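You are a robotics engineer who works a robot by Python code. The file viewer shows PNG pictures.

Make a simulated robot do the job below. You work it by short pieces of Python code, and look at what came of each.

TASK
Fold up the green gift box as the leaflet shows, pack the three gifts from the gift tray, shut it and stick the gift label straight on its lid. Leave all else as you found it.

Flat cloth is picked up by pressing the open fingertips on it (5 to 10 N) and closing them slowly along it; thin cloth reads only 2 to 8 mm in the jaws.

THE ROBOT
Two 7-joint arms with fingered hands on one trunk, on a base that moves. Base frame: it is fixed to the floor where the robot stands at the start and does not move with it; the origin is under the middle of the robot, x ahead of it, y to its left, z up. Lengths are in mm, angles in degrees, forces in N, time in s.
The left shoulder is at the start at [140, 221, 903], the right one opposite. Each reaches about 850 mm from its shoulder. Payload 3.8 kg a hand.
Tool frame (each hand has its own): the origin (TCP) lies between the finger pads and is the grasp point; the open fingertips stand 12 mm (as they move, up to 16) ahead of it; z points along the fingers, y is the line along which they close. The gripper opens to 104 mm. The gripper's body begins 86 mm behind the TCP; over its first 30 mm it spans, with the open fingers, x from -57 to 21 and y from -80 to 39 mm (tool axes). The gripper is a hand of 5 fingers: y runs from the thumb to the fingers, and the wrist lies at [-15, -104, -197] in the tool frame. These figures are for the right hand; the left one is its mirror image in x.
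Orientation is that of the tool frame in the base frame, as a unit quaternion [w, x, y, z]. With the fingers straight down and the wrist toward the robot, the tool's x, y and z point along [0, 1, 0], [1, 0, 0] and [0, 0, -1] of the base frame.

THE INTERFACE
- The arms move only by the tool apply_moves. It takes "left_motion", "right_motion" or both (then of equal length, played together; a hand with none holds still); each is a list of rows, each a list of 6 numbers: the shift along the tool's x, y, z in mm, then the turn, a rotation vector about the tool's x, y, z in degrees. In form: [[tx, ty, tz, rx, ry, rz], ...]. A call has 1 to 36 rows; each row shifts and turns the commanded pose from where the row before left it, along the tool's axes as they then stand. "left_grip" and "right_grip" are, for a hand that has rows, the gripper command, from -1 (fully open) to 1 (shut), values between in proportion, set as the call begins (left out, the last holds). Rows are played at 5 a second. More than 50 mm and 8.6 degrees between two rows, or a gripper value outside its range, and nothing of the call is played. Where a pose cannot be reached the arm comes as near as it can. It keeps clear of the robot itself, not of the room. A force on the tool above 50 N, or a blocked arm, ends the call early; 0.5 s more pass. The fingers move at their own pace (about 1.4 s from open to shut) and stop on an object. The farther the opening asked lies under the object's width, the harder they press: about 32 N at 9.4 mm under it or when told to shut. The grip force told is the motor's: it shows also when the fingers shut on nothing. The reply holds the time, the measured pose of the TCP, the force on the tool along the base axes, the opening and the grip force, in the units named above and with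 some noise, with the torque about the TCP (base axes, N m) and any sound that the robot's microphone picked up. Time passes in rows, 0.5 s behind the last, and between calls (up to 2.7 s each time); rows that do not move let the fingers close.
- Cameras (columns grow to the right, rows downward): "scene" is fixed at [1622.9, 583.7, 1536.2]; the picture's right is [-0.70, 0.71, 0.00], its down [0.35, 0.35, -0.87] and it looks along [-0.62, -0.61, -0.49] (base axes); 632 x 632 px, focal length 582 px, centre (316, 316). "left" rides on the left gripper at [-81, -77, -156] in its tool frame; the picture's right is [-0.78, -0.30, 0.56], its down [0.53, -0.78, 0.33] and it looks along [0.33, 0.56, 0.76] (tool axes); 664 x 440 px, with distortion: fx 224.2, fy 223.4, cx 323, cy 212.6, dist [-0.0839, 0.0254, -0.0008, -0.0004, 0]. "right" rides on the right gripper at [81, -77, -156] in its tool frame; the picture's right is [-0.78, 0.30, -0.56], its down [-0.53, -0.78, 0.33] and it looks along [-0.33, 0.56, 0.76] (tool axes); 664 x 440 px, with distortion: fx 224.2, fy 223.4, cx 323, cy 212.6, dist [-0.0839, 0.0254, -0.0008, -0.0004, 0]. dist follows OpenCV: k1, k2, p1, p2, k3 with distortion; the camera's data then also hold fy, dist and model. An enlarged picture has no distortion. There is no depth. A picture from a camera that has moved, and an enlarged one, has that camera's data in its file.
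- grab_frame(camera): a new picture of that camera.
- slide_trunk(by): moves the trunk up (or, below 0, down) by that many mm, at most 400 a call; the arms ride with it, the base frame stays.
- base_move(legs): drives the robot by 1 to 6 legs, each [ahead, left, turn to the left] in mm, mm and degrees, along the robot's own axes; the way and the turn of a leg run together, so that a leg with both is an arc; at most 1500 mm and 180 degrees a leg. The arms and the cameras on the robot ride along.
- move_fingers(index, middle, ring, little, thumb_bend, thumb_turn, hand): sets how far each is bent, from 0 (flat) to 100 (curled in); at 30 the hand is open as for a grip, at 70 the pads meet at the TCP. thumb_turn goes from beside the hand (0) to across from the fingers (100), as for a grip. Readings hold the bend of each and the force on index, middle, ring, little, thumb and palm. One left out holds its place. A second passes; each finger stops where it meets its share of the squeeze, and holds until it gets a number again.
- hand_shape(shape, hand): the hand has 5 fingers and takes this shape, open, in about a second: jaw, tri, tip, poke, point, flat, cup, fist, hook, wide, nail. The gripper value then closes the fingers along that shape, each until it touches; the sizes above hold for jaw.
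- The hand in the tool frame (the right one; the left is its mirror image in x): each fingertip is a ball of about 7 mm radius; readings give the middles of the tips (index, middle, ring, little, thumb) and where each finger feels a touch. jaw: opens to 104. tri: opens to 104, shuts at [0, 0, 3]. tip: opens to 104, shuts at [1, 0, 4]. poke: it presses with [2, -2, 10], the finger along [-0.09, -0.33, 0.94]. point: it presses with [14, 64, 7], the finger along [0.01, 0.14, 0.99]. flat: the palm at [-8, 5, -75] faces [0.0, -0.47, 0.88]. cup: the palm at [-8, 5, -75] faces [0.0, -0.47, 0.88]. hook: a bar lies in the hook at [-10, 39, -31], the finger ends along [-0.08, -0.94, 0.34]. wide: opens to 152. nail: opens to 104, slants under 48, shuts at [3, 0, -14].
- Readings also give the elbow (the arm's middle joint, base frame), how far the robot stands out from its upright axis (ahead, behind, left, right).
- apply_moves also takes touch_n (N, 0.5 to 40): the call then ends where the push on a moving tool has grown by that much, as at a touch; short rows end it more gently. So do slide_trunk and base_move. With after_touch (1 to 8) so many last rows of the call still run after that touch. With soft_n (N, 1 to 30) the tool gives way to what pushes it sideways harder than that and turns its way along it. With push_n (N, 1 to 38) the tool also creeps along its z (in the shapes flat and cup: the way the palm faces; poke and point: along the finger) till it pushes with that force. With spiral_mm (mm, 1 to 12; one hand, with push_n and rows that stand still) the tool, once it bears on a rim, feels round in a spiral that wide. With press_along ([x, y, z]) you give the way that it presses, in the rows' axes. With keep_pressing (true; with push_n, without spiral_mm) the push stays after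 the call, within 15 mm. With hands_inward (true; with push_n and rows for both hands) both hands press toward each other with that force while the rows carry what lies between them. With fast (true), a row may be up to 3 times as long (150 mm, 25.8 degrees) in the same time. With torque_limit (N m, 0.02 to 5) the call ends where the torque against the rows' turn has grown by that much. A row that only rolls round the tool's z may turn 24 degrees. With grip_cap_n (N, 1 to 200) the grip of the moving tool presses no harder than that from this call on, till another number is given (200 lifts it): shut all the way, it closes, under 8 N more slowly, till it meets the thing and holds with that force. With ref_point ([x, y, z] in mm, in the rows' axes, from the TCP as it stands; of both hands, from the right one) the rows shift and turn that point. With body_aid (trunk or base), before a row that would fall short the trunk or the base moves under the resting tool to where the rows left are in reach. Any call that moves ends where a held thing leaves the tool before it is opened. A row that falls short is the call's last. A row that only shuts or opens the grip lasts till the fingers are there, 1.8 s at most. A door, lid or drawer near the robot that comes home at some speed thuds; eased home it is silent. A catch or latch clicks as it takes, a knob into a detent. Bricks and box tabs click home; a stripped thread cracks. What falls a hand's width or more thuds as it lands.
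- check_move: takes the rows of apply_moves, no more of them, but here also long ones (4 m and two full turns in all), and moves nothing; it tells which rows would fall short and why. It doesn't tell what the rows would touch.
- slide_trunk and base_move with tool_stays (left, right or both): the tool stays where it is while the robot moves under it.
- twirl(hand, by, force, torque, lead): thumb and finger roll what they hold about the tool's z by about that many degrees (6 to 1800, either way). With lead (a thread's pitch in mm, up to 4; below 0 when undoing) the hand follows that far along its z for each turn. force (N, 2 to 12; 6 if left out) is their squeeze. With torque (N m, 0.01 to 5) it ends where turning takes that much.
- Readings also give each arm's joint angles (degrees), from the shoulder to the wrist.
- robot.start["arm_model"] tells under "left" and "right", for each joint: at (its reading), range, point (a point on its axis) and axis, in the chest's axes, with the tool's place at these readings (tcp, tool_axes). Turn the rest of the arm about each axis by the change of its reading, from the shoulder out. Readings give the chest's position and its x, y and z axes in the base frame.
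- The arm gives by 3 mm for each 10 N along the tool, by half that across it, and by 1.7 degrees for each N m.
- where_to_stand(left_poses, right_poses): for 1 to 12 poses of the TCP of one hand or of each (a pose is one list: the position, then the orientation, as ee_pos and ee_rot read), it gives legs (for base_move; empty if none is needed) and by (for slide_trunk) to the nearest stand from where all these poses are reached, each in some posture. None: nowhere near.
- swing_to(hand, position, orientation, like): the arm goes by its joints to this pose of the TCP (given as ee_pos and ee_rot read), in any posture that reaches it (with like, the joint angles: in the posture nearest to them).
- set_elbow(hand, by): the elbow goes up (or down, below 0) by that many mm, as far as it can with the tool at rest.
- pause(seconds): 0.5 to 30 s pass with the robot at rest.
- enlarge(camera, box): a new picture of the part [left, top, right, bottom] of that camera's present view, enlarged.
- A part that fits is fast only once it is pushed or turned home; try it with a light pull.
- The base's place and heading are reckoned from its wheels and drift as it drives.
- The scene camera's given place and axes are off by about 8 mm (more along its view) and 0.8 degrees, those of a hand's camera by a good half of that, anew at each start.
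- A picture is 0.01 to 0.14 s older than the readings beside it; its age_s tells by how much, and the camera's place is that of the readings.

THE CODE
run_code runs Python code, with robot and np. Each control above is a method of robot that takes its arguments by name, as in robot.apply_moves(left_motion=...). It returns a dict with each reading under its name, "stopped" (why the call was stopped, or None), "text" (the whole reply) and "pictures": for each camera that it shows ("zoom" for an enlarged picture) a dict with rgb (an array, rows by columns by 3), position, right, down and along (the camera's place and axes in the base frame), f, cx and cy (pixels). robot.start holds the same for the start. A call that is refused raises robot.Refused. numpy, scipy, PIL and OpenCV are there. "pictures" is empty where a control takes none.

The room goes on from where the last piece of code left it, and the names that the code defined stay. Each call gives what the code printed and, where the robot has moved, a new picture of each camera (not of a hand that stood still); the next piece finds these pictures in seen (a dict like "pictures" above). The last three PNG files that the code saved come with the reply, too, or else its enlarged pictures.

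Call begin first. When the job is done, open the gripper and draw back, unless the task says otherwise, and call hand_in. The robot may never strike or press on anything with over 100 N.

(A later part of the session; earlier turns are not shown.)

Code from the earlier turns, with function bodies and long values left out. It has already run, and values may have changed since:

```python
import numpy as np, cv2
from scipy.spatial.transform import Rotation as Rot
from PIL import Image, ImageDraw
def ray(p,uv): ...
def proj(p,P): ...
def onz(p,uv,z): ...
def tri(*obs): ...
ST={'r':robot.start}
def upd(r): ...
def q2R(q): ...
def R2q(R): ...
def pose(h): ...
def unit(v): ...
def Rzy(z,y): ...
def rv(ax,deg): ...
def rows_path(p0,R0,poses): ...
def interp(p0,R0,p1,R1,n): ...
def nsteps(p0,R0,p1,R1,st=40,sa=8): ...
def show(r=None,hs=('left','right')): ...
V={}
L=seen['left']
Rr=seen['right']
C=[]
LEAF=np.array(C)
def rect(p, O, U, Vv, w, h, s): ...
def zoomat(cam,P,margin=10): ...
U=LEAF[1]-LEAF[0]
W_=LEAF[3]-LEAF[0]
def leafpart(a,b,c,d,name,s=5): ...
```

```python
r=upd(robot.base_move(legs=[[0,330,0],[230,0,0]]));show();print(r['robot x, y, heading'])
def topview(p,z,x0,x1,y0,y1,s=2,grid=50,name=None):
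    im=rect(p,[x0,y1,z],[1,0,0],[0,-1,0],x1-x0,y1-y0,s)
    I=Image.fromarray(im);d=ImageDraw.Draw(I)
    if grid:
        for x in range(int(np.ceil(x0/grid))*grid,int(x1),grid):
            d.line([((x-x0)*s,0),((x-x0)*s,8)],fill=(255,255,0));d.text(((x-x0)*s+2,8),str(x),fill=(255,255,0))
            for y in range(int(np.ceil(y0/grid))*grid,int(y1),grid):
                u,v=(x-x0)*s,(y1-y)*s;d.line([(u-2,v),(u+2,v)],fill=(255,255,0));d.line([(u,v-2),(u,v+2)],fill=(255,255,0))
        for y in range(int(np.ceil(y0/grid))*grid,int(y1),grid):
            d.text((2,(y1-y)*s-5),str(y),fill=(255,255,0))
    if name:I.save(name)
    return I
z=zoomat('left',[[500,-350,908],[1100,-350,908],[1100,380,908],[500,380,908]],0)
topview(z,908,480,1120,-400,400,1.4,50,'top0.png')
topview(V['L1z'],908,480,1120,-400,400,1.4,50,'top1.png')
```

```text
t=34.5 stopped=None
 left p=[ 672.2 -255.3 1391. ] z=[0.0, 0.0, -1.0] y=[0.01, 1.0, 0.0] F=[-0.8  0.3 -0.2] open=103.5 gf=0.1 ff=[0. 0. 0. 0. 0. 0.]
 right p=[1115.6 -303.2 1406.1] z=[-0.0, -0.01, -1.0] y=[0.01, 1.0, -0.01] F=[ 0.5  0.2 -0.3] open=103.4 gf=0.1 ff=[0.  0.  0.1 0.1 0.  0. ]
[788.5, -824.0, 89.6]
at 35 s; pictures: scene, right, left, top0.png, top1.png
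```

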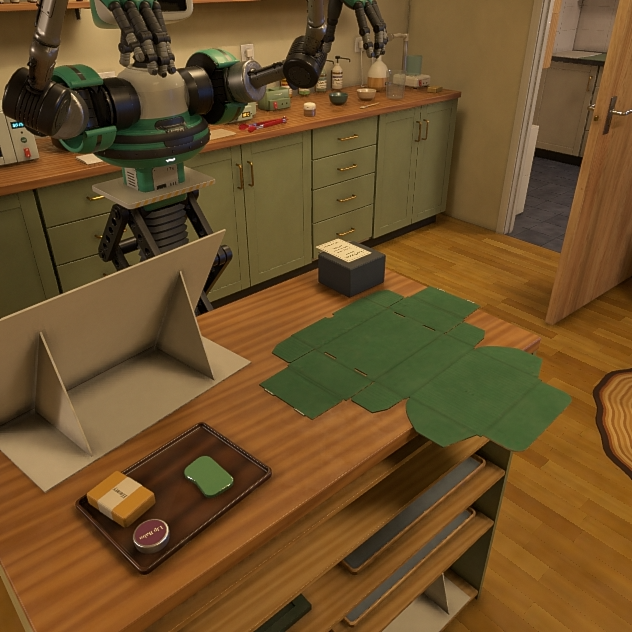

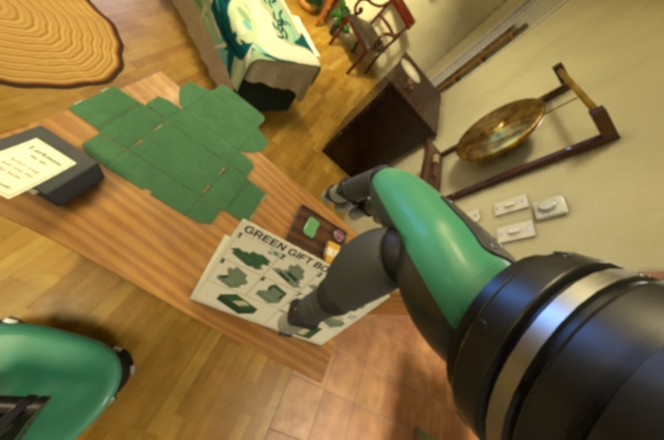

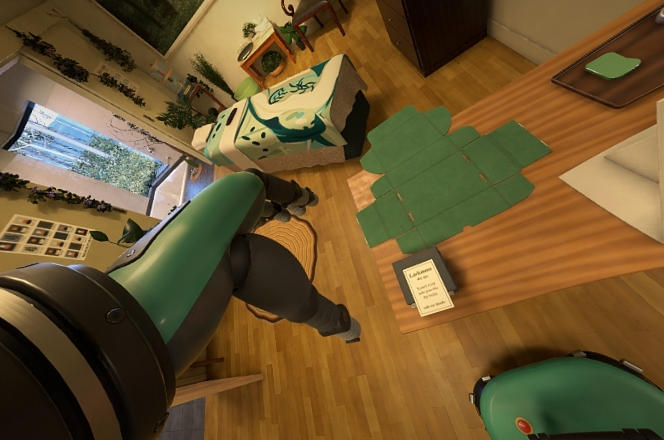

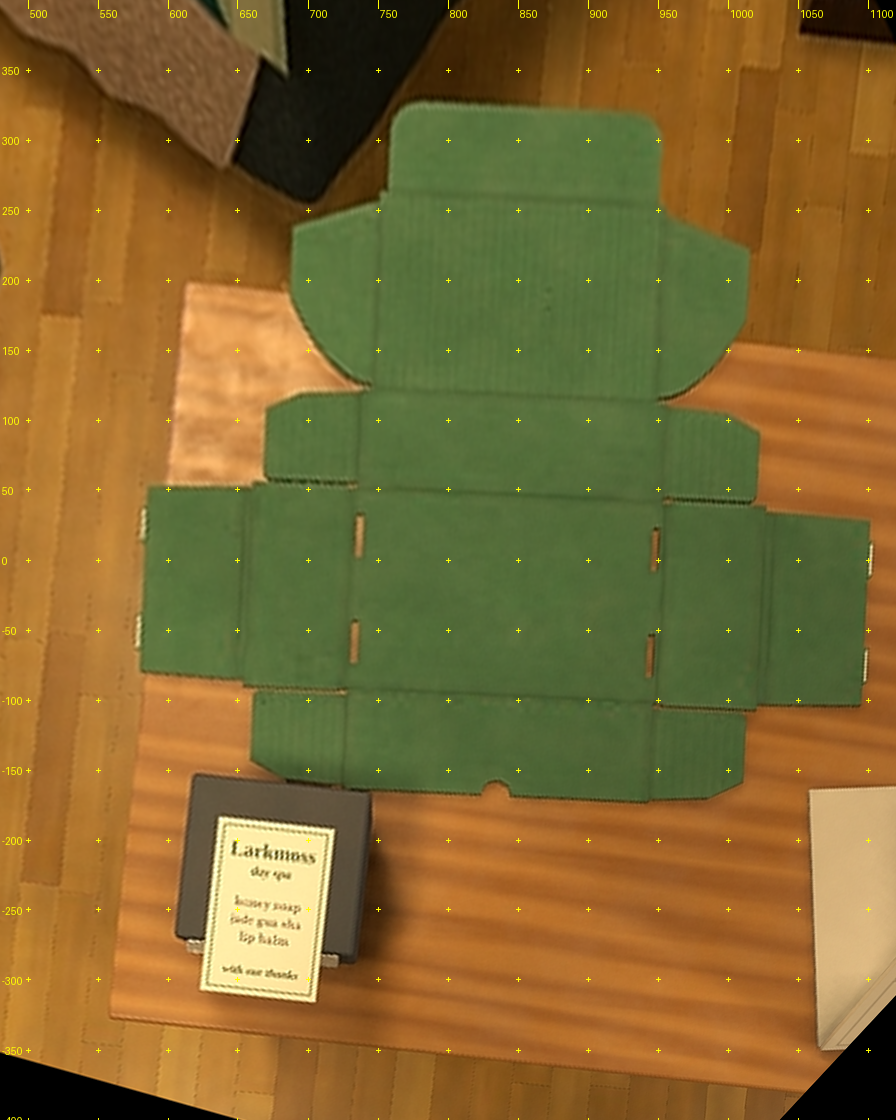

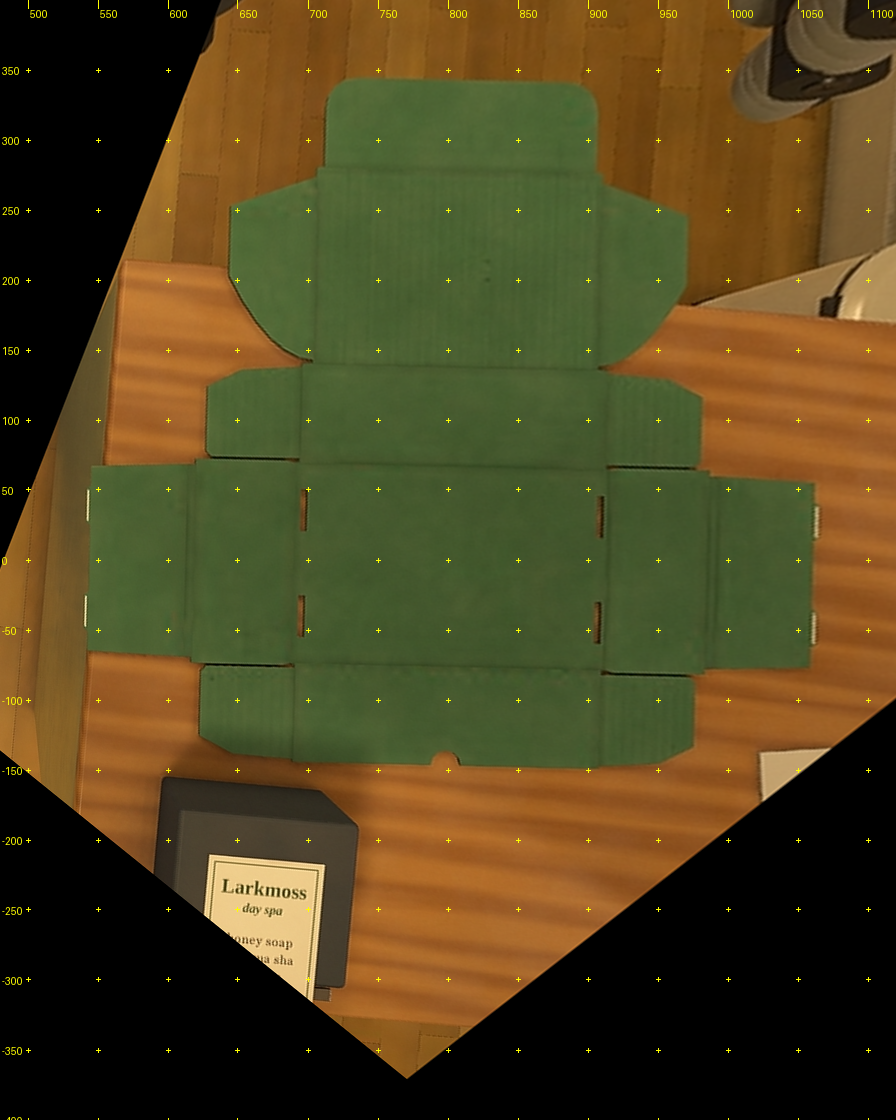

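```python
robot.enlarge(camera='scene',box=[250,330,355,435])
robot.enlarge(camera='scene',box=[340,340,445,445])
robot.enlarge(camera='left',box=[400,170,540,265])
```

```text
at 35 s; pictures: 033_zoom.png, 034_zoom.png, 035_zoom.png
```

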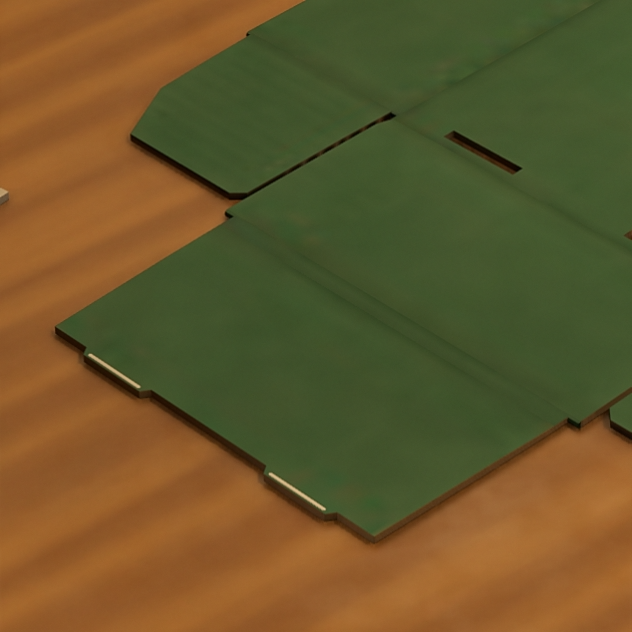

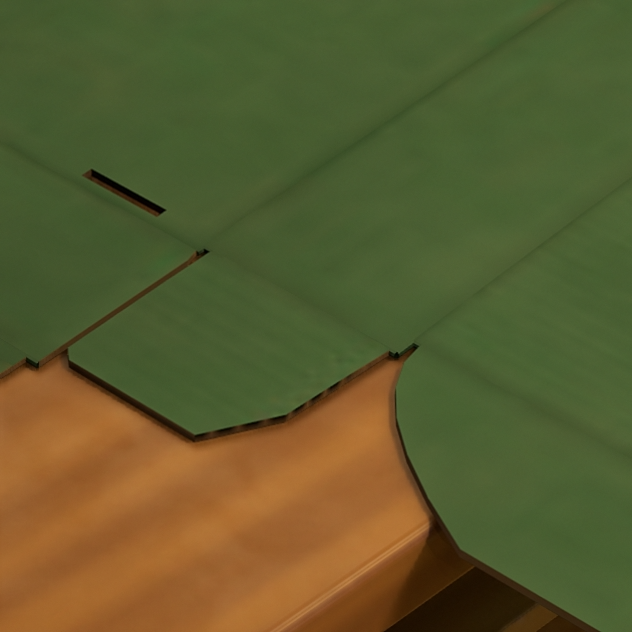

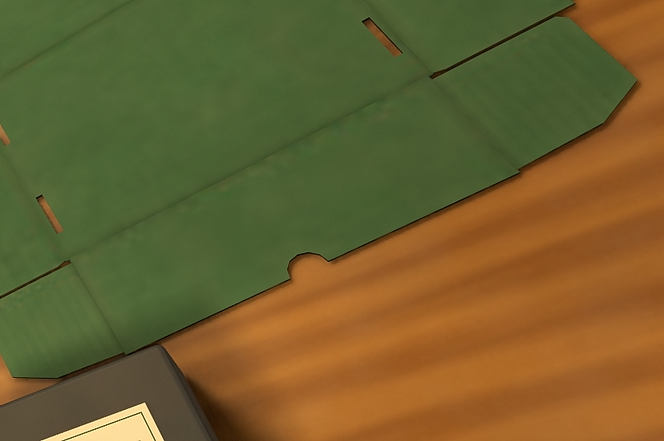

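```python
L=seen['left'];Rr=seen['right']
for uv in [(473,400),(580,352),(510,368),(540,357)]:
    print(uv,[onz(L,uv,z) for z in (100,200,300)])
print(tri((L,(524,424)),(L,(524,424.01)))) if 0 else None
DOWN=Rzy([0,0,-1],[0,1,0])
def tool(az,tilt,roll=0):
    # az: heading of the hand (deg from +x), tilt: z leans forward from straight down, roll about the tool z
    f=np.array([np.cos(np.radians(az)),np.sin(np.radians(az)),0]);t=np.radians(tilt)
    z=f*np.sin(t)+np.array([0,0,-1])*np.cos(t);y=f*np.cos(t)+np.array([0,0,1])*np.sin(t)
    return Rzy(z,y)@rv([0,0,1],roll)
def P7(p,R): return [float(a) for a in p]+R2q(R)
print(robot.where_to_stand(left_poses=[P7([840,-20,920],tool(60,10)),P7([700,100,920],tool(45,10))],right_poses=[P7([840,-170,920],tool(90,0)),P7([950,130,960],tool(130,20))]))
p0,R0=pose('right')
print(robot.check_move(right_motion=rows_path(p0,R0,[([840,-170,920],tool(90,0))])))
```

```text
(473, 400) [array([ 499., -682.,  100.]), array([ 516.5, -658. ,  200. ]), array([ 534. , -634.1,  300. ])]
(580, 352) [array([ 982.3, -617.9,  100. ]), array([ 966.3, -598.4,  200. ]), array([ 950.4, -578.9,  300. ])]
(510, 368) [array([ 718. , -608.6,  100. ]), array([ 720.4, -589.7,  200. ]), array([ 722.7, -570.8,  300. ])]
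(540, 357) [array([ 848.9, -601.3,  100. ]), array([ 842.2, -582.9,  200. ]), array([ 835.5, -564.5,  300. ])]
{'stopped': None, 'text': 'legs: [[225.0, -225.0, 0.0]]\nby: -200.0', 'legs': [[225.0, -225.0, 0.0]], 'by': -200.0, 'pictures': {}}
{'stopped': None, 'text': 'every row is in reach\nright fingertips at the last pose, as now bent (base frame): [[833.0, -113.0, 917.0], [850.0, -112.0, 916.0], [867.0, -112.0, 920.0], [882.0, -114.0, 939.0], [839.0, -230.0, 918.0]]', 'every row is in reach': '', 'right fingertips at the last pose, as now bent (base frame)': [[833.0, -113.0, 917.0], [850.0, -112.0, 916.0], [867.0, -112.0, 920.0], [882.0, -114.0, 939.0], [839.0, -230.0, 918.0]], 'pictures': {}}
at 35 s; pictures: scene
```

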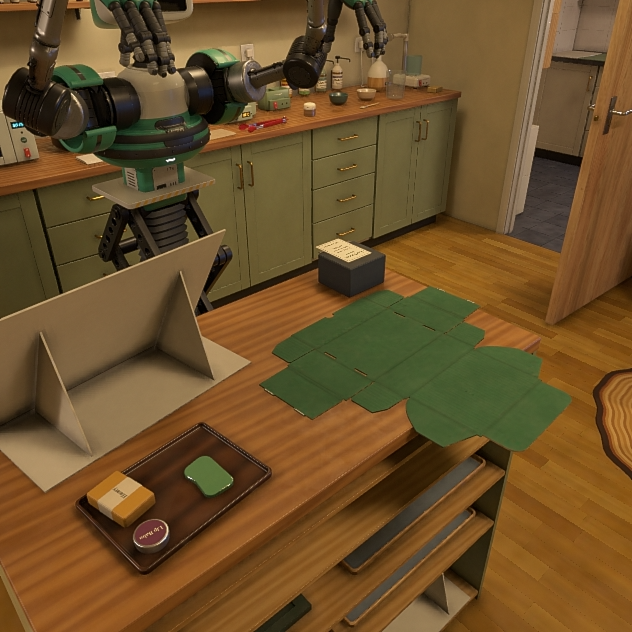

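```python
AM=robot.start['arm_model']
def fk(h,q,chest=None):
    m=AM[h];r=ST['r']
    cp,cA=chest if chest is not None else (np.array(r['chest position']),np.array(r['chest axes']).T)
    R=np.eye(3);t=np.zeros(3);pts=[];axs=[]
    for i in range(7):
        a=np.array(m['axis'][i]);p=np.array(m['point'][i])
        pts.append(R@p+t);axs.append(R@a)
        Ri=rv(a,q[i]-m['at'][i]);t=t+R@(p-Ri@p);R=R@Ri
    tcp=R@np.array(m['tcp'])+t;Rt=R@np.array(m['tool_axes']).T
    return cp+cA@tcp,cA@Rt,np.array(pts)@cA.T+cp,np.array(axs)@cA.T
for h in ('left','right'):
    a=fk(h,ST['r'][h+'_joint angles']);print(a[0],ST['r'][h+'_ee_pos'],np.round(a[1],2).tolist());print(a[2],ST['r'][h+'_elbow'])
def mv(h,p=None,R=None,st=40,sa=8,hold=0,grip=None,dp=None,**kw):
    p0,R0=pose(h)
    if dp is not None:p=p0+np.array(dp,float)
    p=p0 if p is None else np.array(p,float);R=R0 if R is None else R
    n=nsteps(p0,R0,p,R,st,sa)
    rows=rows_path(p0,R0,interp(p0,R0,p,R,n))+[[0]*6]*hold
    for i in range(0,len(rows),36):
        a={h+'_motion':rows[i:i+36]}
        if grip is not None:a[h+'_grip']=grip
        r=upd(robot.apply_moves(**a,**kw))
        if r['stopped']:break
    return r
for sh in ['nail','poke','point','flat','hook','tip','tri','nail']:
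    r=upd(robot.hand_shape(shape=sh,hand='right'));print(sh,r['right_bend'],r['right_fingertips'],r['right_opening'])
for g in [0,0.2,0.4,0.6,0.8,1]:
    r=mv('right',grip=g,hold=2);print(g,r['right_bend'],r['right_fingertips'],r['right_opening'],r['right_ee_pos'])
r=mv('right',grip=0.4,hold=2)
```

```text
[ 670.7 -256.7 1390.9] [672.2, -255.3, 1391.0] [[-1.0, 0.01, 0.0], [0.01, 1.0, 0.0], [-0.0, 0.0, -1.0]]
[[ 634.8 -797.8 1251.1]
 [ 565.8 -797.3 1251.1]
 [ 546.8 -713.4 1268.1]
 [ 520.3 -518.7 1331.4]
 [ 553.9 -450.9 1409.9]
 [ 654.5 -361.7 1587.8]
 [ 654.9 -328.4 1544. ]] [521.3, -520.4, 1332.4]
[1114.6 -303.2 1405.1] [1115.6, -303.2, 1406.1] [[-1.0, 0.01, -0.0], [0.01, 1.0, -0.01], [0.0, -0.01, -1.0]]
[[ 938.9 -800.2 1251.1]
 [1008.  -800.8 1251.1]
 [1063.4 -734.4 1265.1]
 [1179.  -573.5 1323.6]
 [1178.2 -507.2 1410.1]
 [1129.1 -406.6 1603.1]
 [1129.3 -373.8 1558.9]] [1179.2, -572.6, 1324.1]
nail [31.0, 92.0, 93.0, 93.0, 30.0, 97.0] [[0.9, 58.2, 2.2], [-9.2, -2.9, -45.8], [-25.5, -6.6, -51.9], [-36.5, -9.1, -56.6], [0.0, -58.3, 2.5]] 103.1
poke [69.0, 91.0, 93.0, 93.0, 100.0, 93.0] [[2.2, 4.3, 3.5], [-9.1, -2.9, -44.2], [-25.2, -6.8, -51.0], [-37.6, -7.7, -56.0], [10.7, 0.6, -38.6]] 0.0
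point [25.0, 98.0, 96.0, 95.0, 100.0, 56.0] [[14.8, 67.5, -1.7], [-10.3, -7.8, -55.1], [-24.7, -10.8, -55.8], [-37.7, -10.7, -59.7], [19.1, 34.8, -27.9]] 0.0
flat [4.0, 6.0, 8.0, 16.0, 34.0, 14.0] [[11.9, 93.1, -21.3], [-10.8, 99.5, -11.7], [-32.0, 88.9, -15.1], [-55.5, 66.7, -28.1], [41.4, 56.5, -47.1]] 95.9
hook [56.0, 48.0, 55.0, 65.0, 74.0, 13.0] [[7.8, 35.0, -14.2], [-10.5, 40.4, -7.3], [-28.4, 33.6, -14.6], [-47.2, 23.3, -29.0], [47.2, 49.3, -43.7]] 39.9
tip [33.0, 90.0, 93.0, 93.0, 33.0, 92.0] [[0.0, 55.8, 2.7], [-9.1, -2.1, -43.3], [-25.1, -5.2, -53.0], [-37.3, -6.5, -57.8], [7.6, -53.0, 4.6]] 92.6
tri [31.0, 33.0, 95.0, 96.0, 35.0, 97.0] [[8.6, 57.1, 2.6], [-9.7, 55.5, 4.2], [-26.0, -6.7, -55.9], [-37.7, -7.6, -62.1], [0.2, -59.1, 0.5]] 94.2
nail [32.0, 92.0, 95.0, 96.0, 35.0, 97.0] [[1.1, 57.7, 2.5], [-9.1, -2.8, -45.4], [-26.0, -6.7, -55.9], [-37.7, -7.6, -62.1], [0.2, -59.1, 0.5]] 89.4
0 [57.0, 93.0, 95.0, 96.0, 38.0, 100.0] [[-0.1, 32.9, -10.9], [-9.1, -4.1, -47.5], [-26.0, -6.7, -55.9], [-37.7, -7.6, -62.1], [0.1, -33.8, -12.7]] 51.7 [1116.3, -304.4, 1405.1]
0.2 [64.0, 93.0, 95.0, 96.0, 42.0, 100.0] [[1.7, 27.9, -14.5], [-9.1, -4.1, -47.5], [-26.0, -6.7, -55.9], [-37.7, -7.6, -62.1], [0.9, -28.7, -15.3]] 41.7 [1116.3, -304.4, 1405.1]
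0.4 [70.0, 93.0, 95.0, 96.0, 50.0, 100.0] [[1.9, 22.2, -13.6], [-9.1, -4.1, -47.5], [-26.0, -6.7, -55.9], [-36.5, -7.4, -62.5], [1.9, -24.3, -15.0]] 30.8 [1116.3, -304.4, 1405.1]
0.6 [72.0, 93.0, 95.0, 96.0, 50.0, 100.0] [[2.9, 16.9, -14.5], [-7.8, -4.0, -48.0], [-26.0, -6.7, -55.9], [-36.5, -7.4, -62.5], [3.4, -19.4, -14.9]] 20.6 [1116.3, -304.4, 1405.1]
0.8 [74.0, 93.0, 95.0, 96.0, 50.0, 100.0] [[2.6, 13.2, -13.0], [-7.7, -4.0, -46.3], [-24.8, -6.9, -55.4], [-36.5, -7.4, -62.5], [2.0, -13.9, -15.3]] 9.9 [1116.3, -304.4, 1405.1]
1 [77.0, 96.0, 98.0, 100.0, 52.0, 100.0] [[4.1, 3.1, -14.3], [-8.1, -4.0, -52.2], [-23.4, -6.1, -60.1], [-36.1, -7.7, -66.1], [2.8, -6.7, -15.5]] 0.0 [1116.3, -304.4, 1405.1]
at 54 s; pictures: scene, right
```

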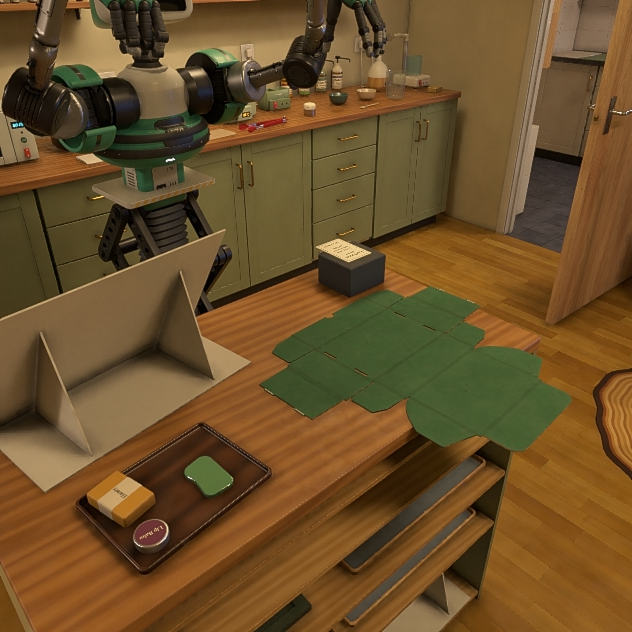

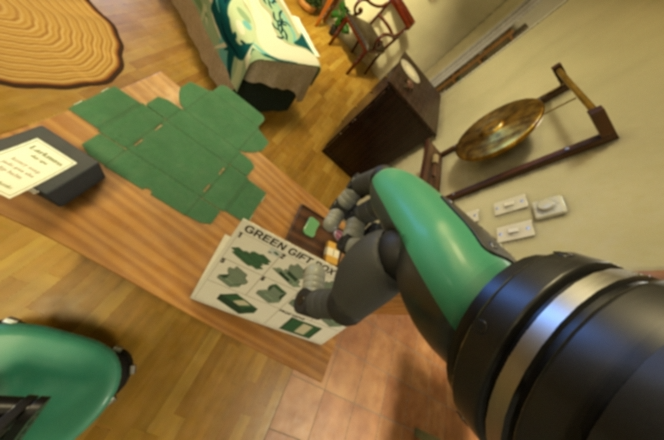

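```python
print(ST['r']['right_fingertips'])
robot.enlarge(camera='right',box=[270,180,400,330])
robot.enlarge(camera='scene',box=[100,0,205,100])
```

```text
[[1.6, 22.8, -14.1], [-8.9, -3.9, -48.0], [-25.4, -7.5, -54.9], [-37.3, -8.8, -61.5], [2.5, -23.2, -14.6]]
at 54 s; pictures: 055_zoom.png, 056_zoom.png
```

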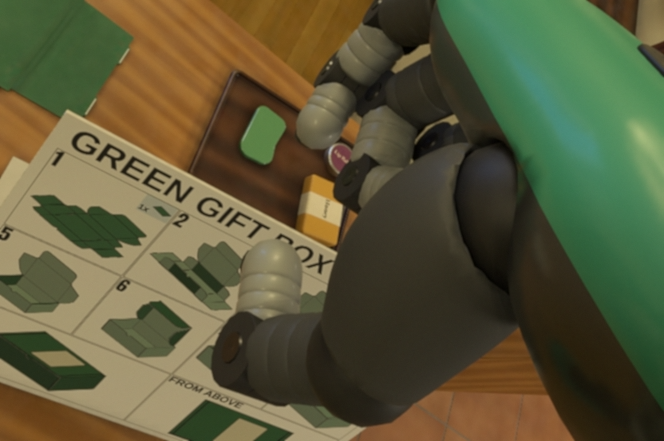

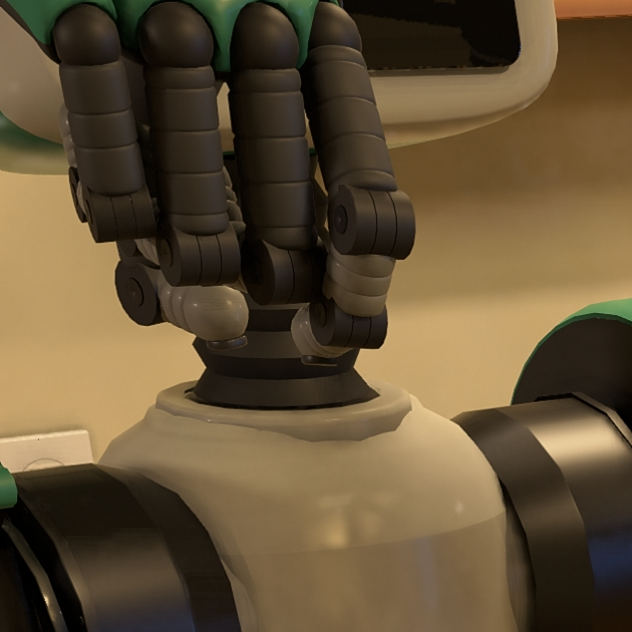

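```python
r=upd(robot.base_move(legs=[[165,50,-4]]));print(r['robot x, y, heading'])
r=mv('left',[690,-160,1350],tool(65,15))
r=mv('right',[900,-200,1350],tool(95,10))
show();print(r['left_elbow'],r['right_elbow'])
r=upd(robot.slide_trunk(by=-120));show();print(r['left_elbow'],r['right_elbow'],r['chest position'],r['left_joint angles'],r['right_joint angles'])
```

```text
[744.9, -653.0, 85.5]
t=59.6 stopped=None
 left p=[ 692.3 -158.4 1349.8] z=[0.11, 0.23, -0.97] y=[0.41, 0.88, 0.26] F=[-0.1 -0.6 -0.3] open=103.5 gf=0.0 ff=[0. 0. 0. 0. 0. 0.]
 right p=[ 901.9 -201.5 1350.7] z=[-0.01, 0.17, -0.98] y=[-0.09, 0.98, 0.17] F=[-0.1  0.6 -0.3] open=30.3 gf=0.1 ff=[0.  0.1 0.  0.1 0.1 0. ]
[409.2, -345.9, 1261.3] [1153.4, -431.0, 1309.5]
t=61.6 stopped=None
 left p=[ 690.3 -161.  1231.5] z=[0.11, 0.24, -0.96] y=[0.41, 0.87, 0.26] F=[-0.1  1.  -0.6] open=103.5 gf=0.1 ff=[0.1 0.  0.  0.  0.  0. ]
 right p=[ 901.  -201.8 1232.2] z=[-0.02, 0.17, -0.98] y=[-0.09, 0.98, 0.17] F=[ 0.4 -0.3  0.7] open=30.3 gf=0.1 ff=[0.  0.1 0.1 0.1 0.  0.1]
[432.6, -300.6, 1117.8] [1138.7, -372.2, 1154.9] [744.6, -636.0, 1123.8] [94.2, 26.0, -29.2, 109.8, 57.3, -111.5, 34.7] [103.1, 34.0, -37.8, 110.6, 65.8, -115.5, 47.4]
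at 62 s; pictures: scene, right, left
```

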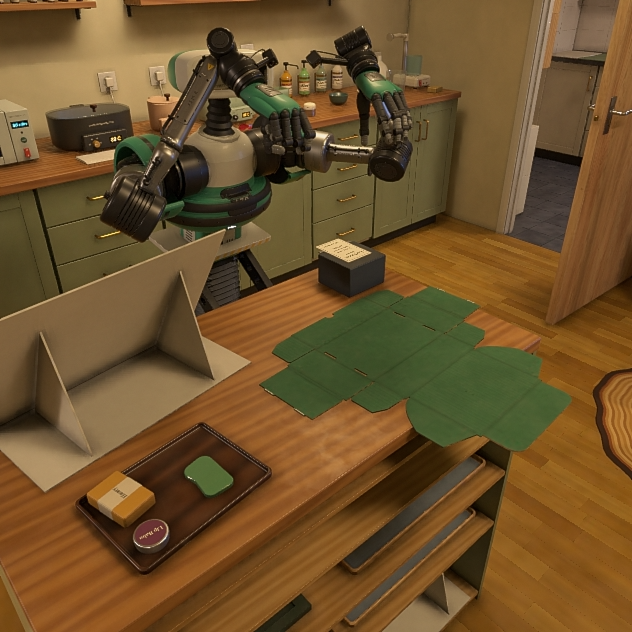

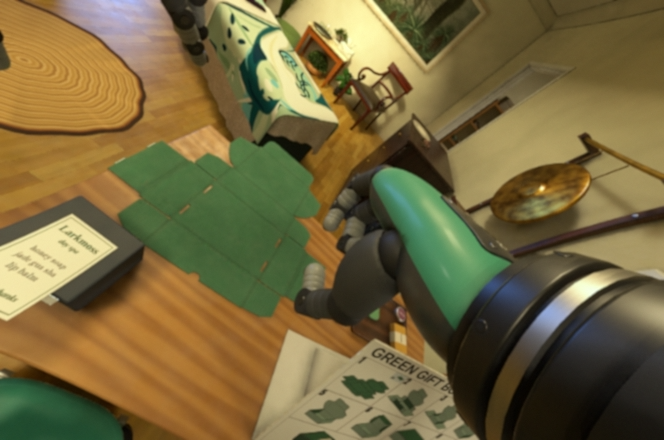

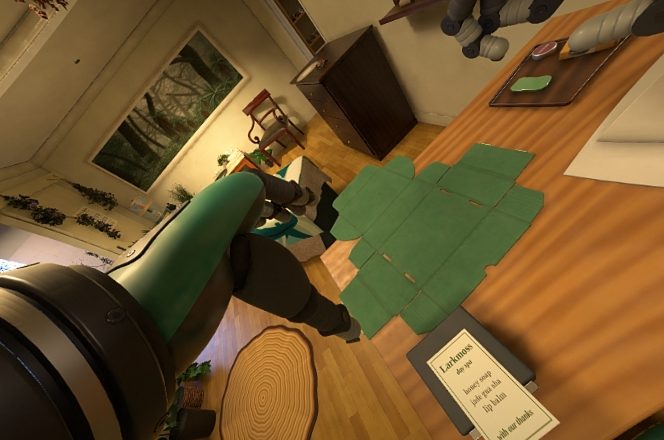

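```python
r=upd(robot.slide_trunk(by=60))
r=upd(robot.base_move(legs=[[0,60,0]]));print(r['robot x, y, heading'])
ZT=908
BL=np.array([[570,-110,ZT],[1110,-120,ZT],[1110,140,ZT],[570,140,ZT],[650,-190,ZT],[1030,-190,ZT]])
CAL={'left':[],'right':[],'scene':[]}
def calshot(h):
    r=upd(robot.pause(seconds=0.5))
    z=zoomat(h,BL,0);CAL[h].append((z,pose(h)))
CAL['scene'].append((zoomat('scene',BL,0),None))
for p,R in [([660,-80,1200],tool(80,0)),([640,0,1120],tool(60,5)),([700,-170,1100],tool(85,15)),([680,20,1150],tool(40,-5)),([660,-100,1250],tool(100,0))]:
    mv('left',p,R);calshot('left');print(pose('left')[0],ST['r']['stopped'])
mv('left',[560,-150,1250],tool(80,15))
for p,R in [([880,-120,1220],tool(95,5)),([900,-30,1150],tool(115,5)),([860,-180,1130],tool(90,15)),([880,-20,1180],tool(130,0))]:
    mv('right',p,R);calshot('right');print(pose('right')[0],ST['r']['stopped'],ST['r']['right_elbow'])
ims=[np.array(topview(z,ZT,560,1120,-220,160,0.8,0)) for h in CAL for z,_ in CAL[h]]
while len(ims)%3:ims.append(ims[0]*0)
Image.fromarray(np.vstack([np.hstack(ims[i:i+3]) for i in range(0,len(ims),3)])).save('m.png')
```

```text
[686.9, -648.7, 85.5]
[ 656.9  -80.8 1199.2] None
[ 642.9    1.  1118.3] None
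[ 700.5 -170.1 1101. ] None
[ 680.1   20.6 1150.6] None
[ 660.7 -100.5 1249.9] None
[ 879.7 -122.1 1217.1] None [1095.8, -402.7, 1188.5]
[ 899.6  -28.  1151.2] None [1072.8, -389.3, 1162.8]
[ 859.7 -179.8 1132.1] None [1133.9, -448.1, 1131.5]
[ 880.7  -19.9 1181.2] None [1029.0, -359.8, 1204.5]
at 85 s; pictures: scene, right, left, m.png
```

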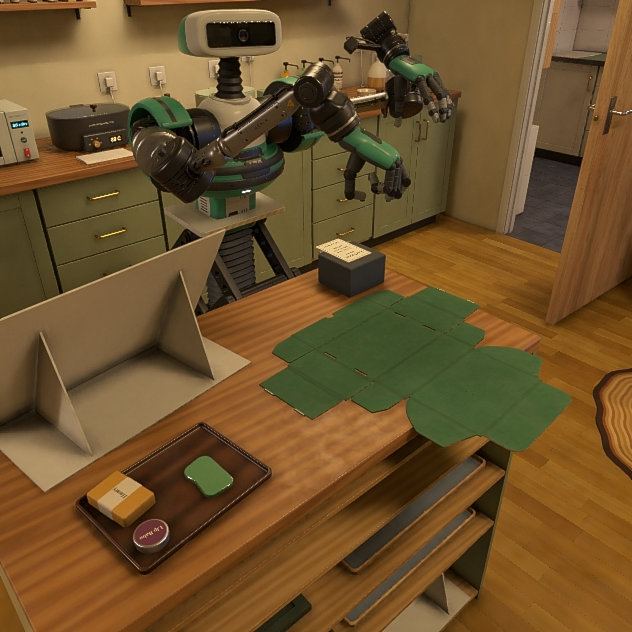

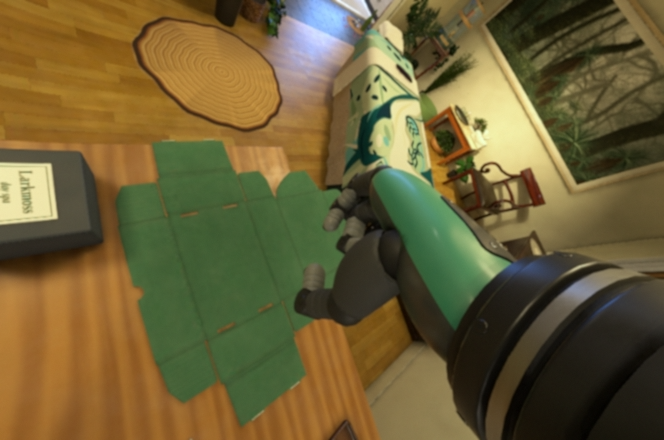

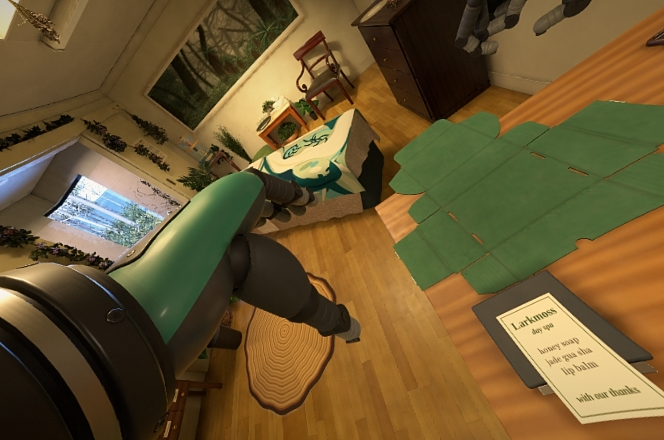

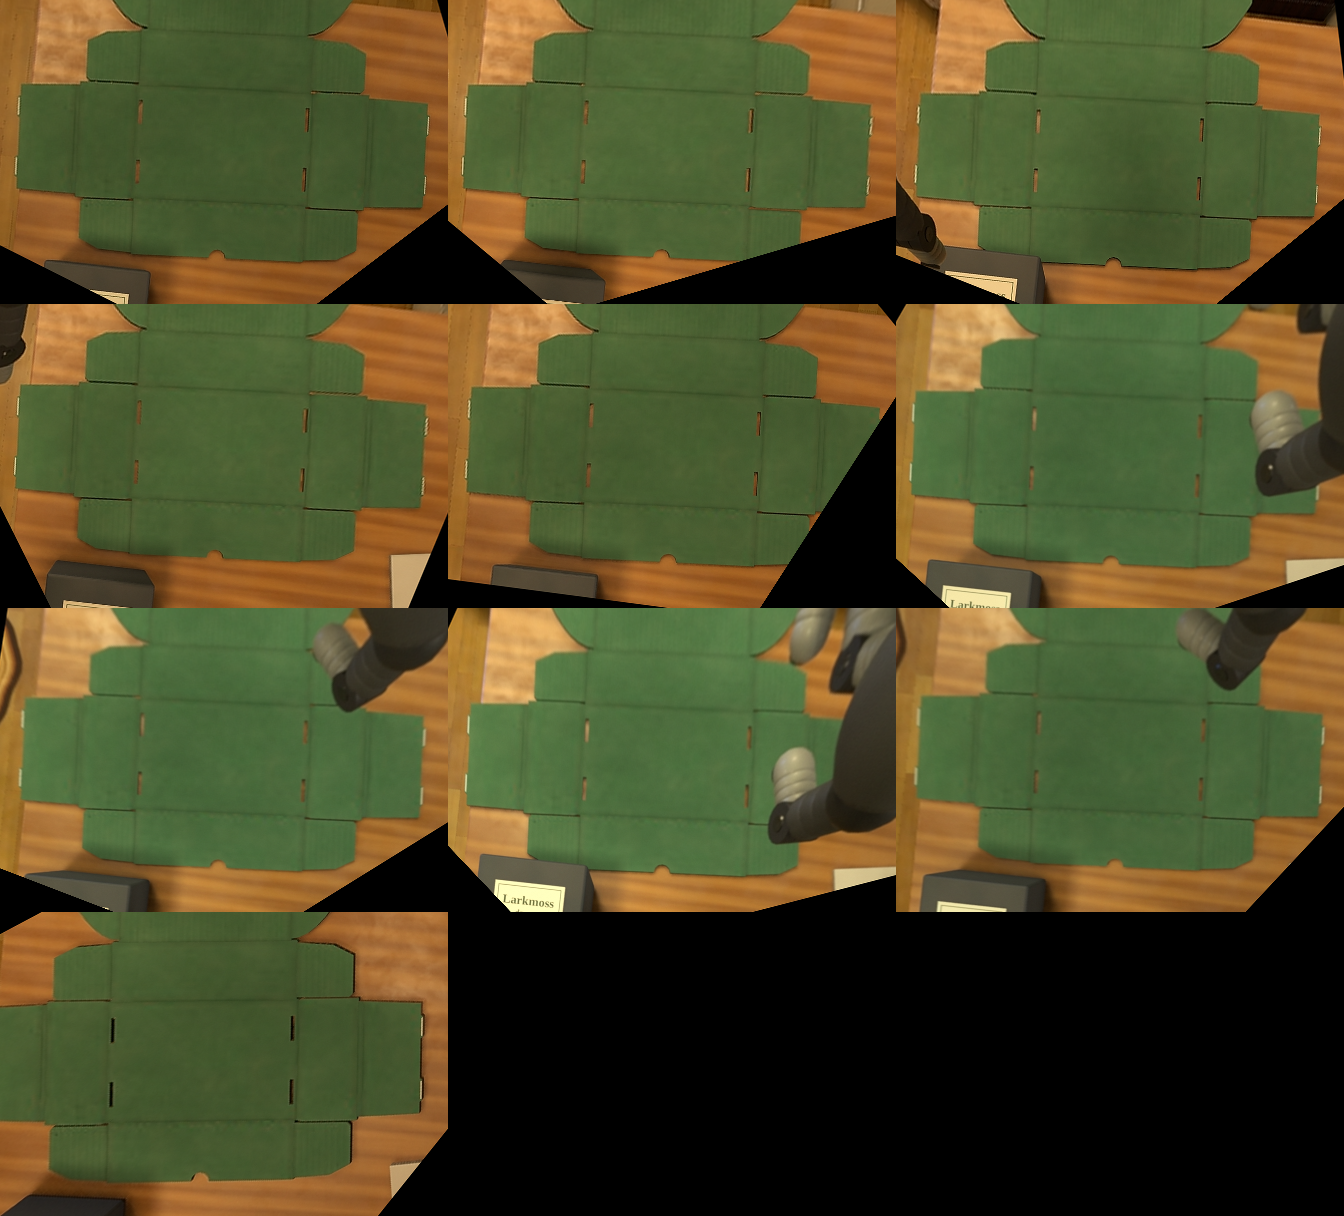

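```python
from scipy.optimize import least_squares
X0,X1,Y0,Y1,S=540,1140,-230,170,2
def tv(p,z=ZT): return rect(p,[X0,Y1,z],[1,0,0],[0,-1,0],X1-X0,Y1-Y0,S)
def green(im):
    f=im.astype(np.float32);g=(f[...,1]-f[...,0])/(f.sum(2)+20)
    return cv2.GaussianBlur(np.clip(g,-0.1,0.06),(0,0),1.2)
ref=tv(CAL['left'][3][0]);gref=green(ref)
pts=cv2.goodFeaturesToTrack(gref,60,0.05,25).reshape(-1,2)
pts=np.array([p for p in pts if 60<p[0]<1150 and 60<p[1]<715])
obs=[]
allv=[(h,i) for h in CAL for i in range(len(CAL[h]))]
for h,i in allv:
    p=CAL[h][i][0];im=tv(p);g=green(im)
    ok,H=cv2.findTransformECC(cv2.GaussianBlur(gref,(0,0),12),cv2.GaussianBlur(g,(0,0),12),np.float32([[1,0,-70 if h=='scene' else 0],[0,1,-40 if h=='scene' else 0]]),cv2.MOTION_EUCLIDEAN,(3,60,1e-5))
    n=0
    for k,(u,v) in enumerate(pts):
        u,v=int(u),int(v);T=gref[v-18:v+19,u-18:u+19]
        a,b=(H@[u,v,1]).astype(int);w=18+22
        if a<w or b<w or a+w>=g.shape[1] or b+w>=g.shape[0]:continue
        m=cv2.matchTemplate(g[b-w:b+w+1,a-w:a+w+1],T,cv2.TM_CCOEFF_NORMED)
        _,mx,_,(c,d)=cv2.minMaxLoc(m)
        if mx>0.85 and 0<c<44 and 0<d<44 and im[b-22+d-18:b-22+d+19,a-22+c-18:a-22+c+19].sum(2).min()>10:
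            dx=0.5*(m[d,c-1]-m[d,c+1])/(m[d,c-1]-2*m[d,c]+m[d,c+1]);dy=0.5*(m[d-1,c]-m[d+1,c])/(m[d-1,c]-2*m[d,c]+m[d+1,c])
            P=np.array([X0+(a-22+c+dx)/S,Y1-(b-22+d+dy)/S,ZT]);obs.append((h,i,k,unit(P-p['position'])));n+=1
    print(h,i,n,end='; ')
def camR(p): 
    M=np.c_[p['right'],p['down'],p['along']];u,s,vt=np.linalg.svd(M);return u@vt
def resid(x,ret=False):
    z=x[18];P=np.c_[x[19:].reshape(-1,2),np.full(len(pts),z)];out=[]
    for h,i,k,d in obs:
        j={'left':0,'right':6,'scene':12}[h];p=CAL[h][i][0];C=CR[(h,i)]
        o=p['position']+C@x[j:j+3];dd=C@ROT(x[j+3:j+6])@C.T@d
        out.append((o+dd*(z-o[2])/dd[2]-P[k])[:2])
    out=np.array(out)
    if ret:return out
    return np.r_[out.ravel(),x[0:3]/4,x[3:6]/.45,x[6:9]/4,x[9:12]/.45,x[12:15]/40,x[15:18]/3]
from functools import lru_cache
@lru_cache(None)
def _R(t): return Rot.from_rotvec(np.radians(t)).as_matrix()
def ROT(v): return _R(tuple(v))
CR={(h,i):camR(CAL[h][i][0]) for h,i in allv}
x0=np.r_[np.zeros(18),ZT,np.c_[X0+pts[:,0]/S,Y1-pts[:,1]/S].ravel()]
sol=least_squares(resid,x0,loss='soft_l1',max_nfev=40);x=sol.x
print();print(np.round(x[:19],2).tolist())
e=resid(x,True)
for h,i in allv:
    m=np.array([o[0]==h and o[1]==i for o in obs]);print(h,i,e[m].mean(0),e[m].std(0))
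```

```text
left 0 30; left 1 30; left 2 24; left 3 31; left 4 24; right 0 26; right 1 27; right 2 24; right 3 28; scene 0 7; 
[8.85, 2.32, 16.77, -0.13, 0.03, -0.14, -0.13, 3.7, 16.77, -0.23, -0.23, -0.11, -43.36, 8.08, 27.26, -1.5, 1.85, 1.22, 877.75]
left 0 [-0.4  0.1] [0.4 0.5]
left 1 [0.3 0. ] [0.4 0.4]
left 2 [-0.6  0.3] [0.9 1.4]
left 3 [-0.2 -0. ] [0.4 0.3]
left 4 [0.9 0.2] [0.5 0.5]
right 0 [-0.2  0.4] [1.  0.5]
right 1 [-0.5 -0.5] [0.5 0.6]
right 2 [ 0.6 -0.2] [2.5 1.4]
right 3 [-0.  0.] [0.3 0.7]
scene 0 [0.1 0. ] [0.7 0.3]
at 85 s; pictures: none, as the robot has not moved
```

```python
def tips(h,r=None):
    r=r or ST['r'];p=np.array(r[h+'_ee_pos']);R=q2R(r[h+'_ee_rot'])
    return p+np.array(r[h+'_fingertips'])@R.T
def tipto(h,P,R=None,k=0,**kw):
    R=pose(h)[1] if R is None else R
    t=np.array(ST['r'][h+'_fingertips'][k]);return mv(h,np.array(P,float)-R@t,R,**kw)
mv('right',[960,-130,1200],tool(100,10))
r=upd(robot.hand_shape(shape='poke',hand='left'))
tipto('left',[790,-10,1100],tool(50,20))
tipto('left',[790,-10,950])
show();print(tips('left'))
r=mv('left',dp=[0,0,-90],st=4,touch_n=2);show(hs=['left']);print(tips('left'));print(r['text'][:300])
```

```text
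t=91.9 stopped=None
 left p=[784.2  -6.2 951.5] z=[0.23, 0.26, -0.94] y=[0.61, 0.72, 0.35] F=[ 0.7  0.3 -0.2] open=0.0 gf=0.0 ff=[0.  0.1 0.1 0.  0.  0.1]
 right p=[ 961.4 -129.1 1199.6] z=[-0.03, 0.17, -0.99] y=[-0.17, 0.97, 0.17] F=[ 0.  -1.3 -0.4] open=30.3 gf=0.1 ff=[0.1 0.  0.  0.  0.1 0. ]
[[ 787.6   -6.3  948.9]
 [ 763.6  -14.9  994.3]
 [ 748.4   -9.3 1000. ]
 [ 736.    -4.4 1007.2]
 [ 778.1  -23.6  989.1]]
t=95.9 stopped=stopped in row 17 (left hand): the force on the tool changed by as much as was asked; the commanded pose now lies on the row's line, as far along as the tool got
 left p=[785.3  -8.8 892. ] z=[0.23, 0.26, -0.94] y=[0.61, 0.72, 0.35] F=[ 0.3 -0.2  1. ] open=0.0 gf=0.0 ff=[1.4 0.  0.1 0.  0.  0. ]
[[788.5  -9.  889.4]
 [764.7 -17.4 934.8]
 [749.4 -11.8 940.4]
 [737.   -6.9 947.6]
 [779.1 -26.2 929.6]]
time: 95.9
left_ee_pos: [785.3, -8.8, 892.0]
left_ee_rot: [0.063, 0.34, 0.924, 0.164]
left_ft_force: [0.3, -0.2, 1.0]
left_wrist_torque: [0.04, -0.02, 0.0]
left_opening: 0.0
left_finger_force: 0.0
left_shape: poke
left_bend: [71.0, 93.0, 95.0, 96.0, 100.0, 100.0]
left_finger forces: [1.4, 0.0, 0.1,
at 96 s; pictures: scene, right, left
```

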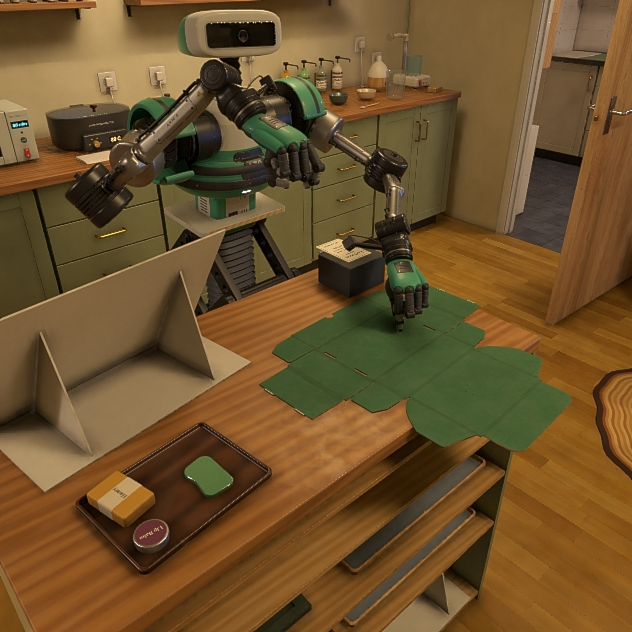

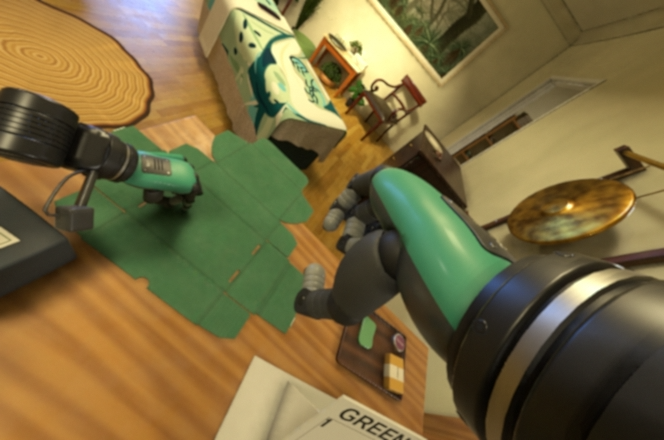

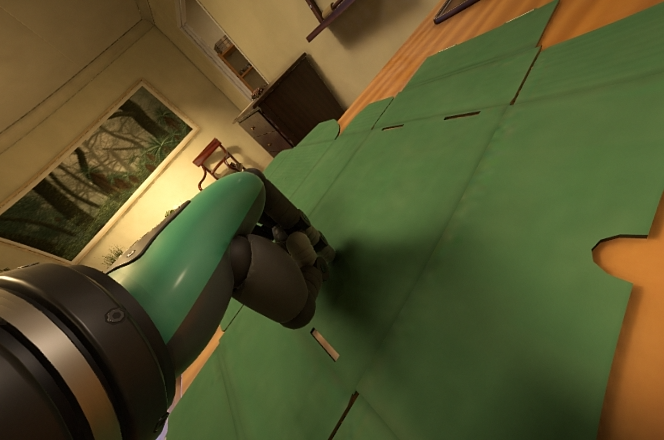

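```python
mv('left',dp=[0,0,120],st=20)
ZT=882.4
BL=np.array([[570,-110,ZT],[1130,-120,ZT],[1130,140,ZT],[570,140,ZT],[650,-190,ZT],[1050,-190,ZT]])
tipto('left',[720,-40,1030],tool(70,0));calshot('left')
mv('left',[690,-60,1200],tool(65,-10));calshot('left')
CAL['scene']=[(CAL['scene'][0][0],None)]
X0,X1,Y0,Y1,S=540,1170,-220,200,2
def tv(p,z=ZT): return rect(p,[X0,Y1,z],[1,0,0],[0,-1,0],X1-X0,Y1-Y0,S)
ref=tv(CAL['left'][3][0]);gref=green(ref)
pts=cv2.goodFeaturesToTrack(gref,60,0.05,25).reshape(-1,2)
pts=np.array([p for p in pts if 60<p[0]<1200 and 60<p[1]<745])
obs=[]
allv=[(h,i) for h in CAL for i in range(len(CAL[h]))]
for h,i in allv:
    p=CAL[h][i][0];im=tv(p);g=green(im)
    best=[]
    for init in ([(0,0)] if h!='scene' else [(-140,40),(-140,0),(-100,0)]):
        ok,H=cv2.findTransformECC(cv2.GaussianBlur(gref,(0,0),12),cv2.GaussianBlur(g,(0,0),12),np.float32([[1,0,init[0]],[0,1,init[1]]]),cv2.MOTION_EUCLIDEAN if h!='scene' else cv2.MOTION_AFFINE,(3,100,1e-6))
        best.append((ok,H))
    H=max(best,key=lambda a:a[0])[1]
    n=0
    for k,(u,v) in enumerate(pts):
        u,v=int(u),int(v);T=gref[v-18:v+19,u-18:u+19]
        a,b=(H@[u,v,1]).astype(int);w=18+22
        if a<w or b<w or a+w>=g.shape[1] or b+w>=g.shape[0]:continue
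        m=cv2.matchTemplate(g[b-w:b+w+1,a-w:a+w+1],T,cv2.TM_CCOEFF_NORMED)
        _,mx,_,(c,d)=cv2.minMaxLoc(m)
        if mx>0.85 and 0<c<44 and 0<d<44 and im[b-22+d-18:b-22+d+19,a-22+c-18:a-22+c+19].sum(2).min()>10:
            dx=0.5*(m[d,c-1]-m[d,c+1])/(m[d,c-1]-2*m[d,c]+m[d,c+1]);dy=0.5*(m[d-1,c]-m[d+1,c])/(m[d-1,c]-2*m[d,c]+m[d+1,c])
            P=np.array([X0+(a-22+c+dx)/S,Y1-(b-22+d+dy)/S,ZT]);obs.append((h,i,k,unit(P-p['position'])));n+=1
    print(h,i,n,end='; ')
CR={(h,i):camR(CAL[h][i][0]) for h,i in allv}
x0=np.r_[np.zeros(18),ZT,np.c_[X0+pts[:,0]/S,Y1-pts[:,1]/S].ravel()]
def res2(x):
    r=resid(x);n=len(obs)*2
    return np.r_[r[:n]*0.5,r[n:],(x[18]-ZT)*2]
sol=least_squares(res2,x0,loss='soft_l1',max_nfev=60);x=sol.x
print();print(np.round(x[:19],2).tolist())
e=resid(x,True)
for h,i in allv:
    m=np.array([o[0]==h and o[1]==i for o in obs]);print(h,i,e[m].mean(0),e[m].std(0))
```

```text
left 0 27; left 1 28; left 2 24; left 3 30; left 4 23; left 5 23; left 6 27; right 0 25; right 1 26; right 2 22; right 3 27; scene 0 15; 
[2.13, -0.64, 8.49, -0.14, 0.26, 0.09, 4.22, 0.44, 7.32, -0.47, -0.06, -0.01, -51.92, 6.83, 11.14, -1.3, 2.13, 1.51, 882.25]
left 0 [-0.4  0.4] [0.3 0.4]
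left 1 [ 0.1 -0.4] [0.3 0.4]
left 2 [-1.3  0.4] [1.  1.4]
left 3 [0.1 0.7] [0.3 0.4]
left 4 [ 1.4 -0. ] [0.2 0.4]
left 5 [ 0.4 -0.5] [0.6 0.4]
left 6 [-0.1 -0.4] [0.3 0.6]
right 0 [-0.2  0.5] [0.8 0.5]
right 1 [-0.7 -0.8] [0.4 0.6]
right 2 [ 1.  -0.8] [1.  0.8]
right 3 [-0.1  0.6] [0.4 0.7]
scene 0 [0.2 0. ] [1.5 0.4]
at 102 s; pictures: scene, left, 114_zoom.png, 118_zoom.png
```

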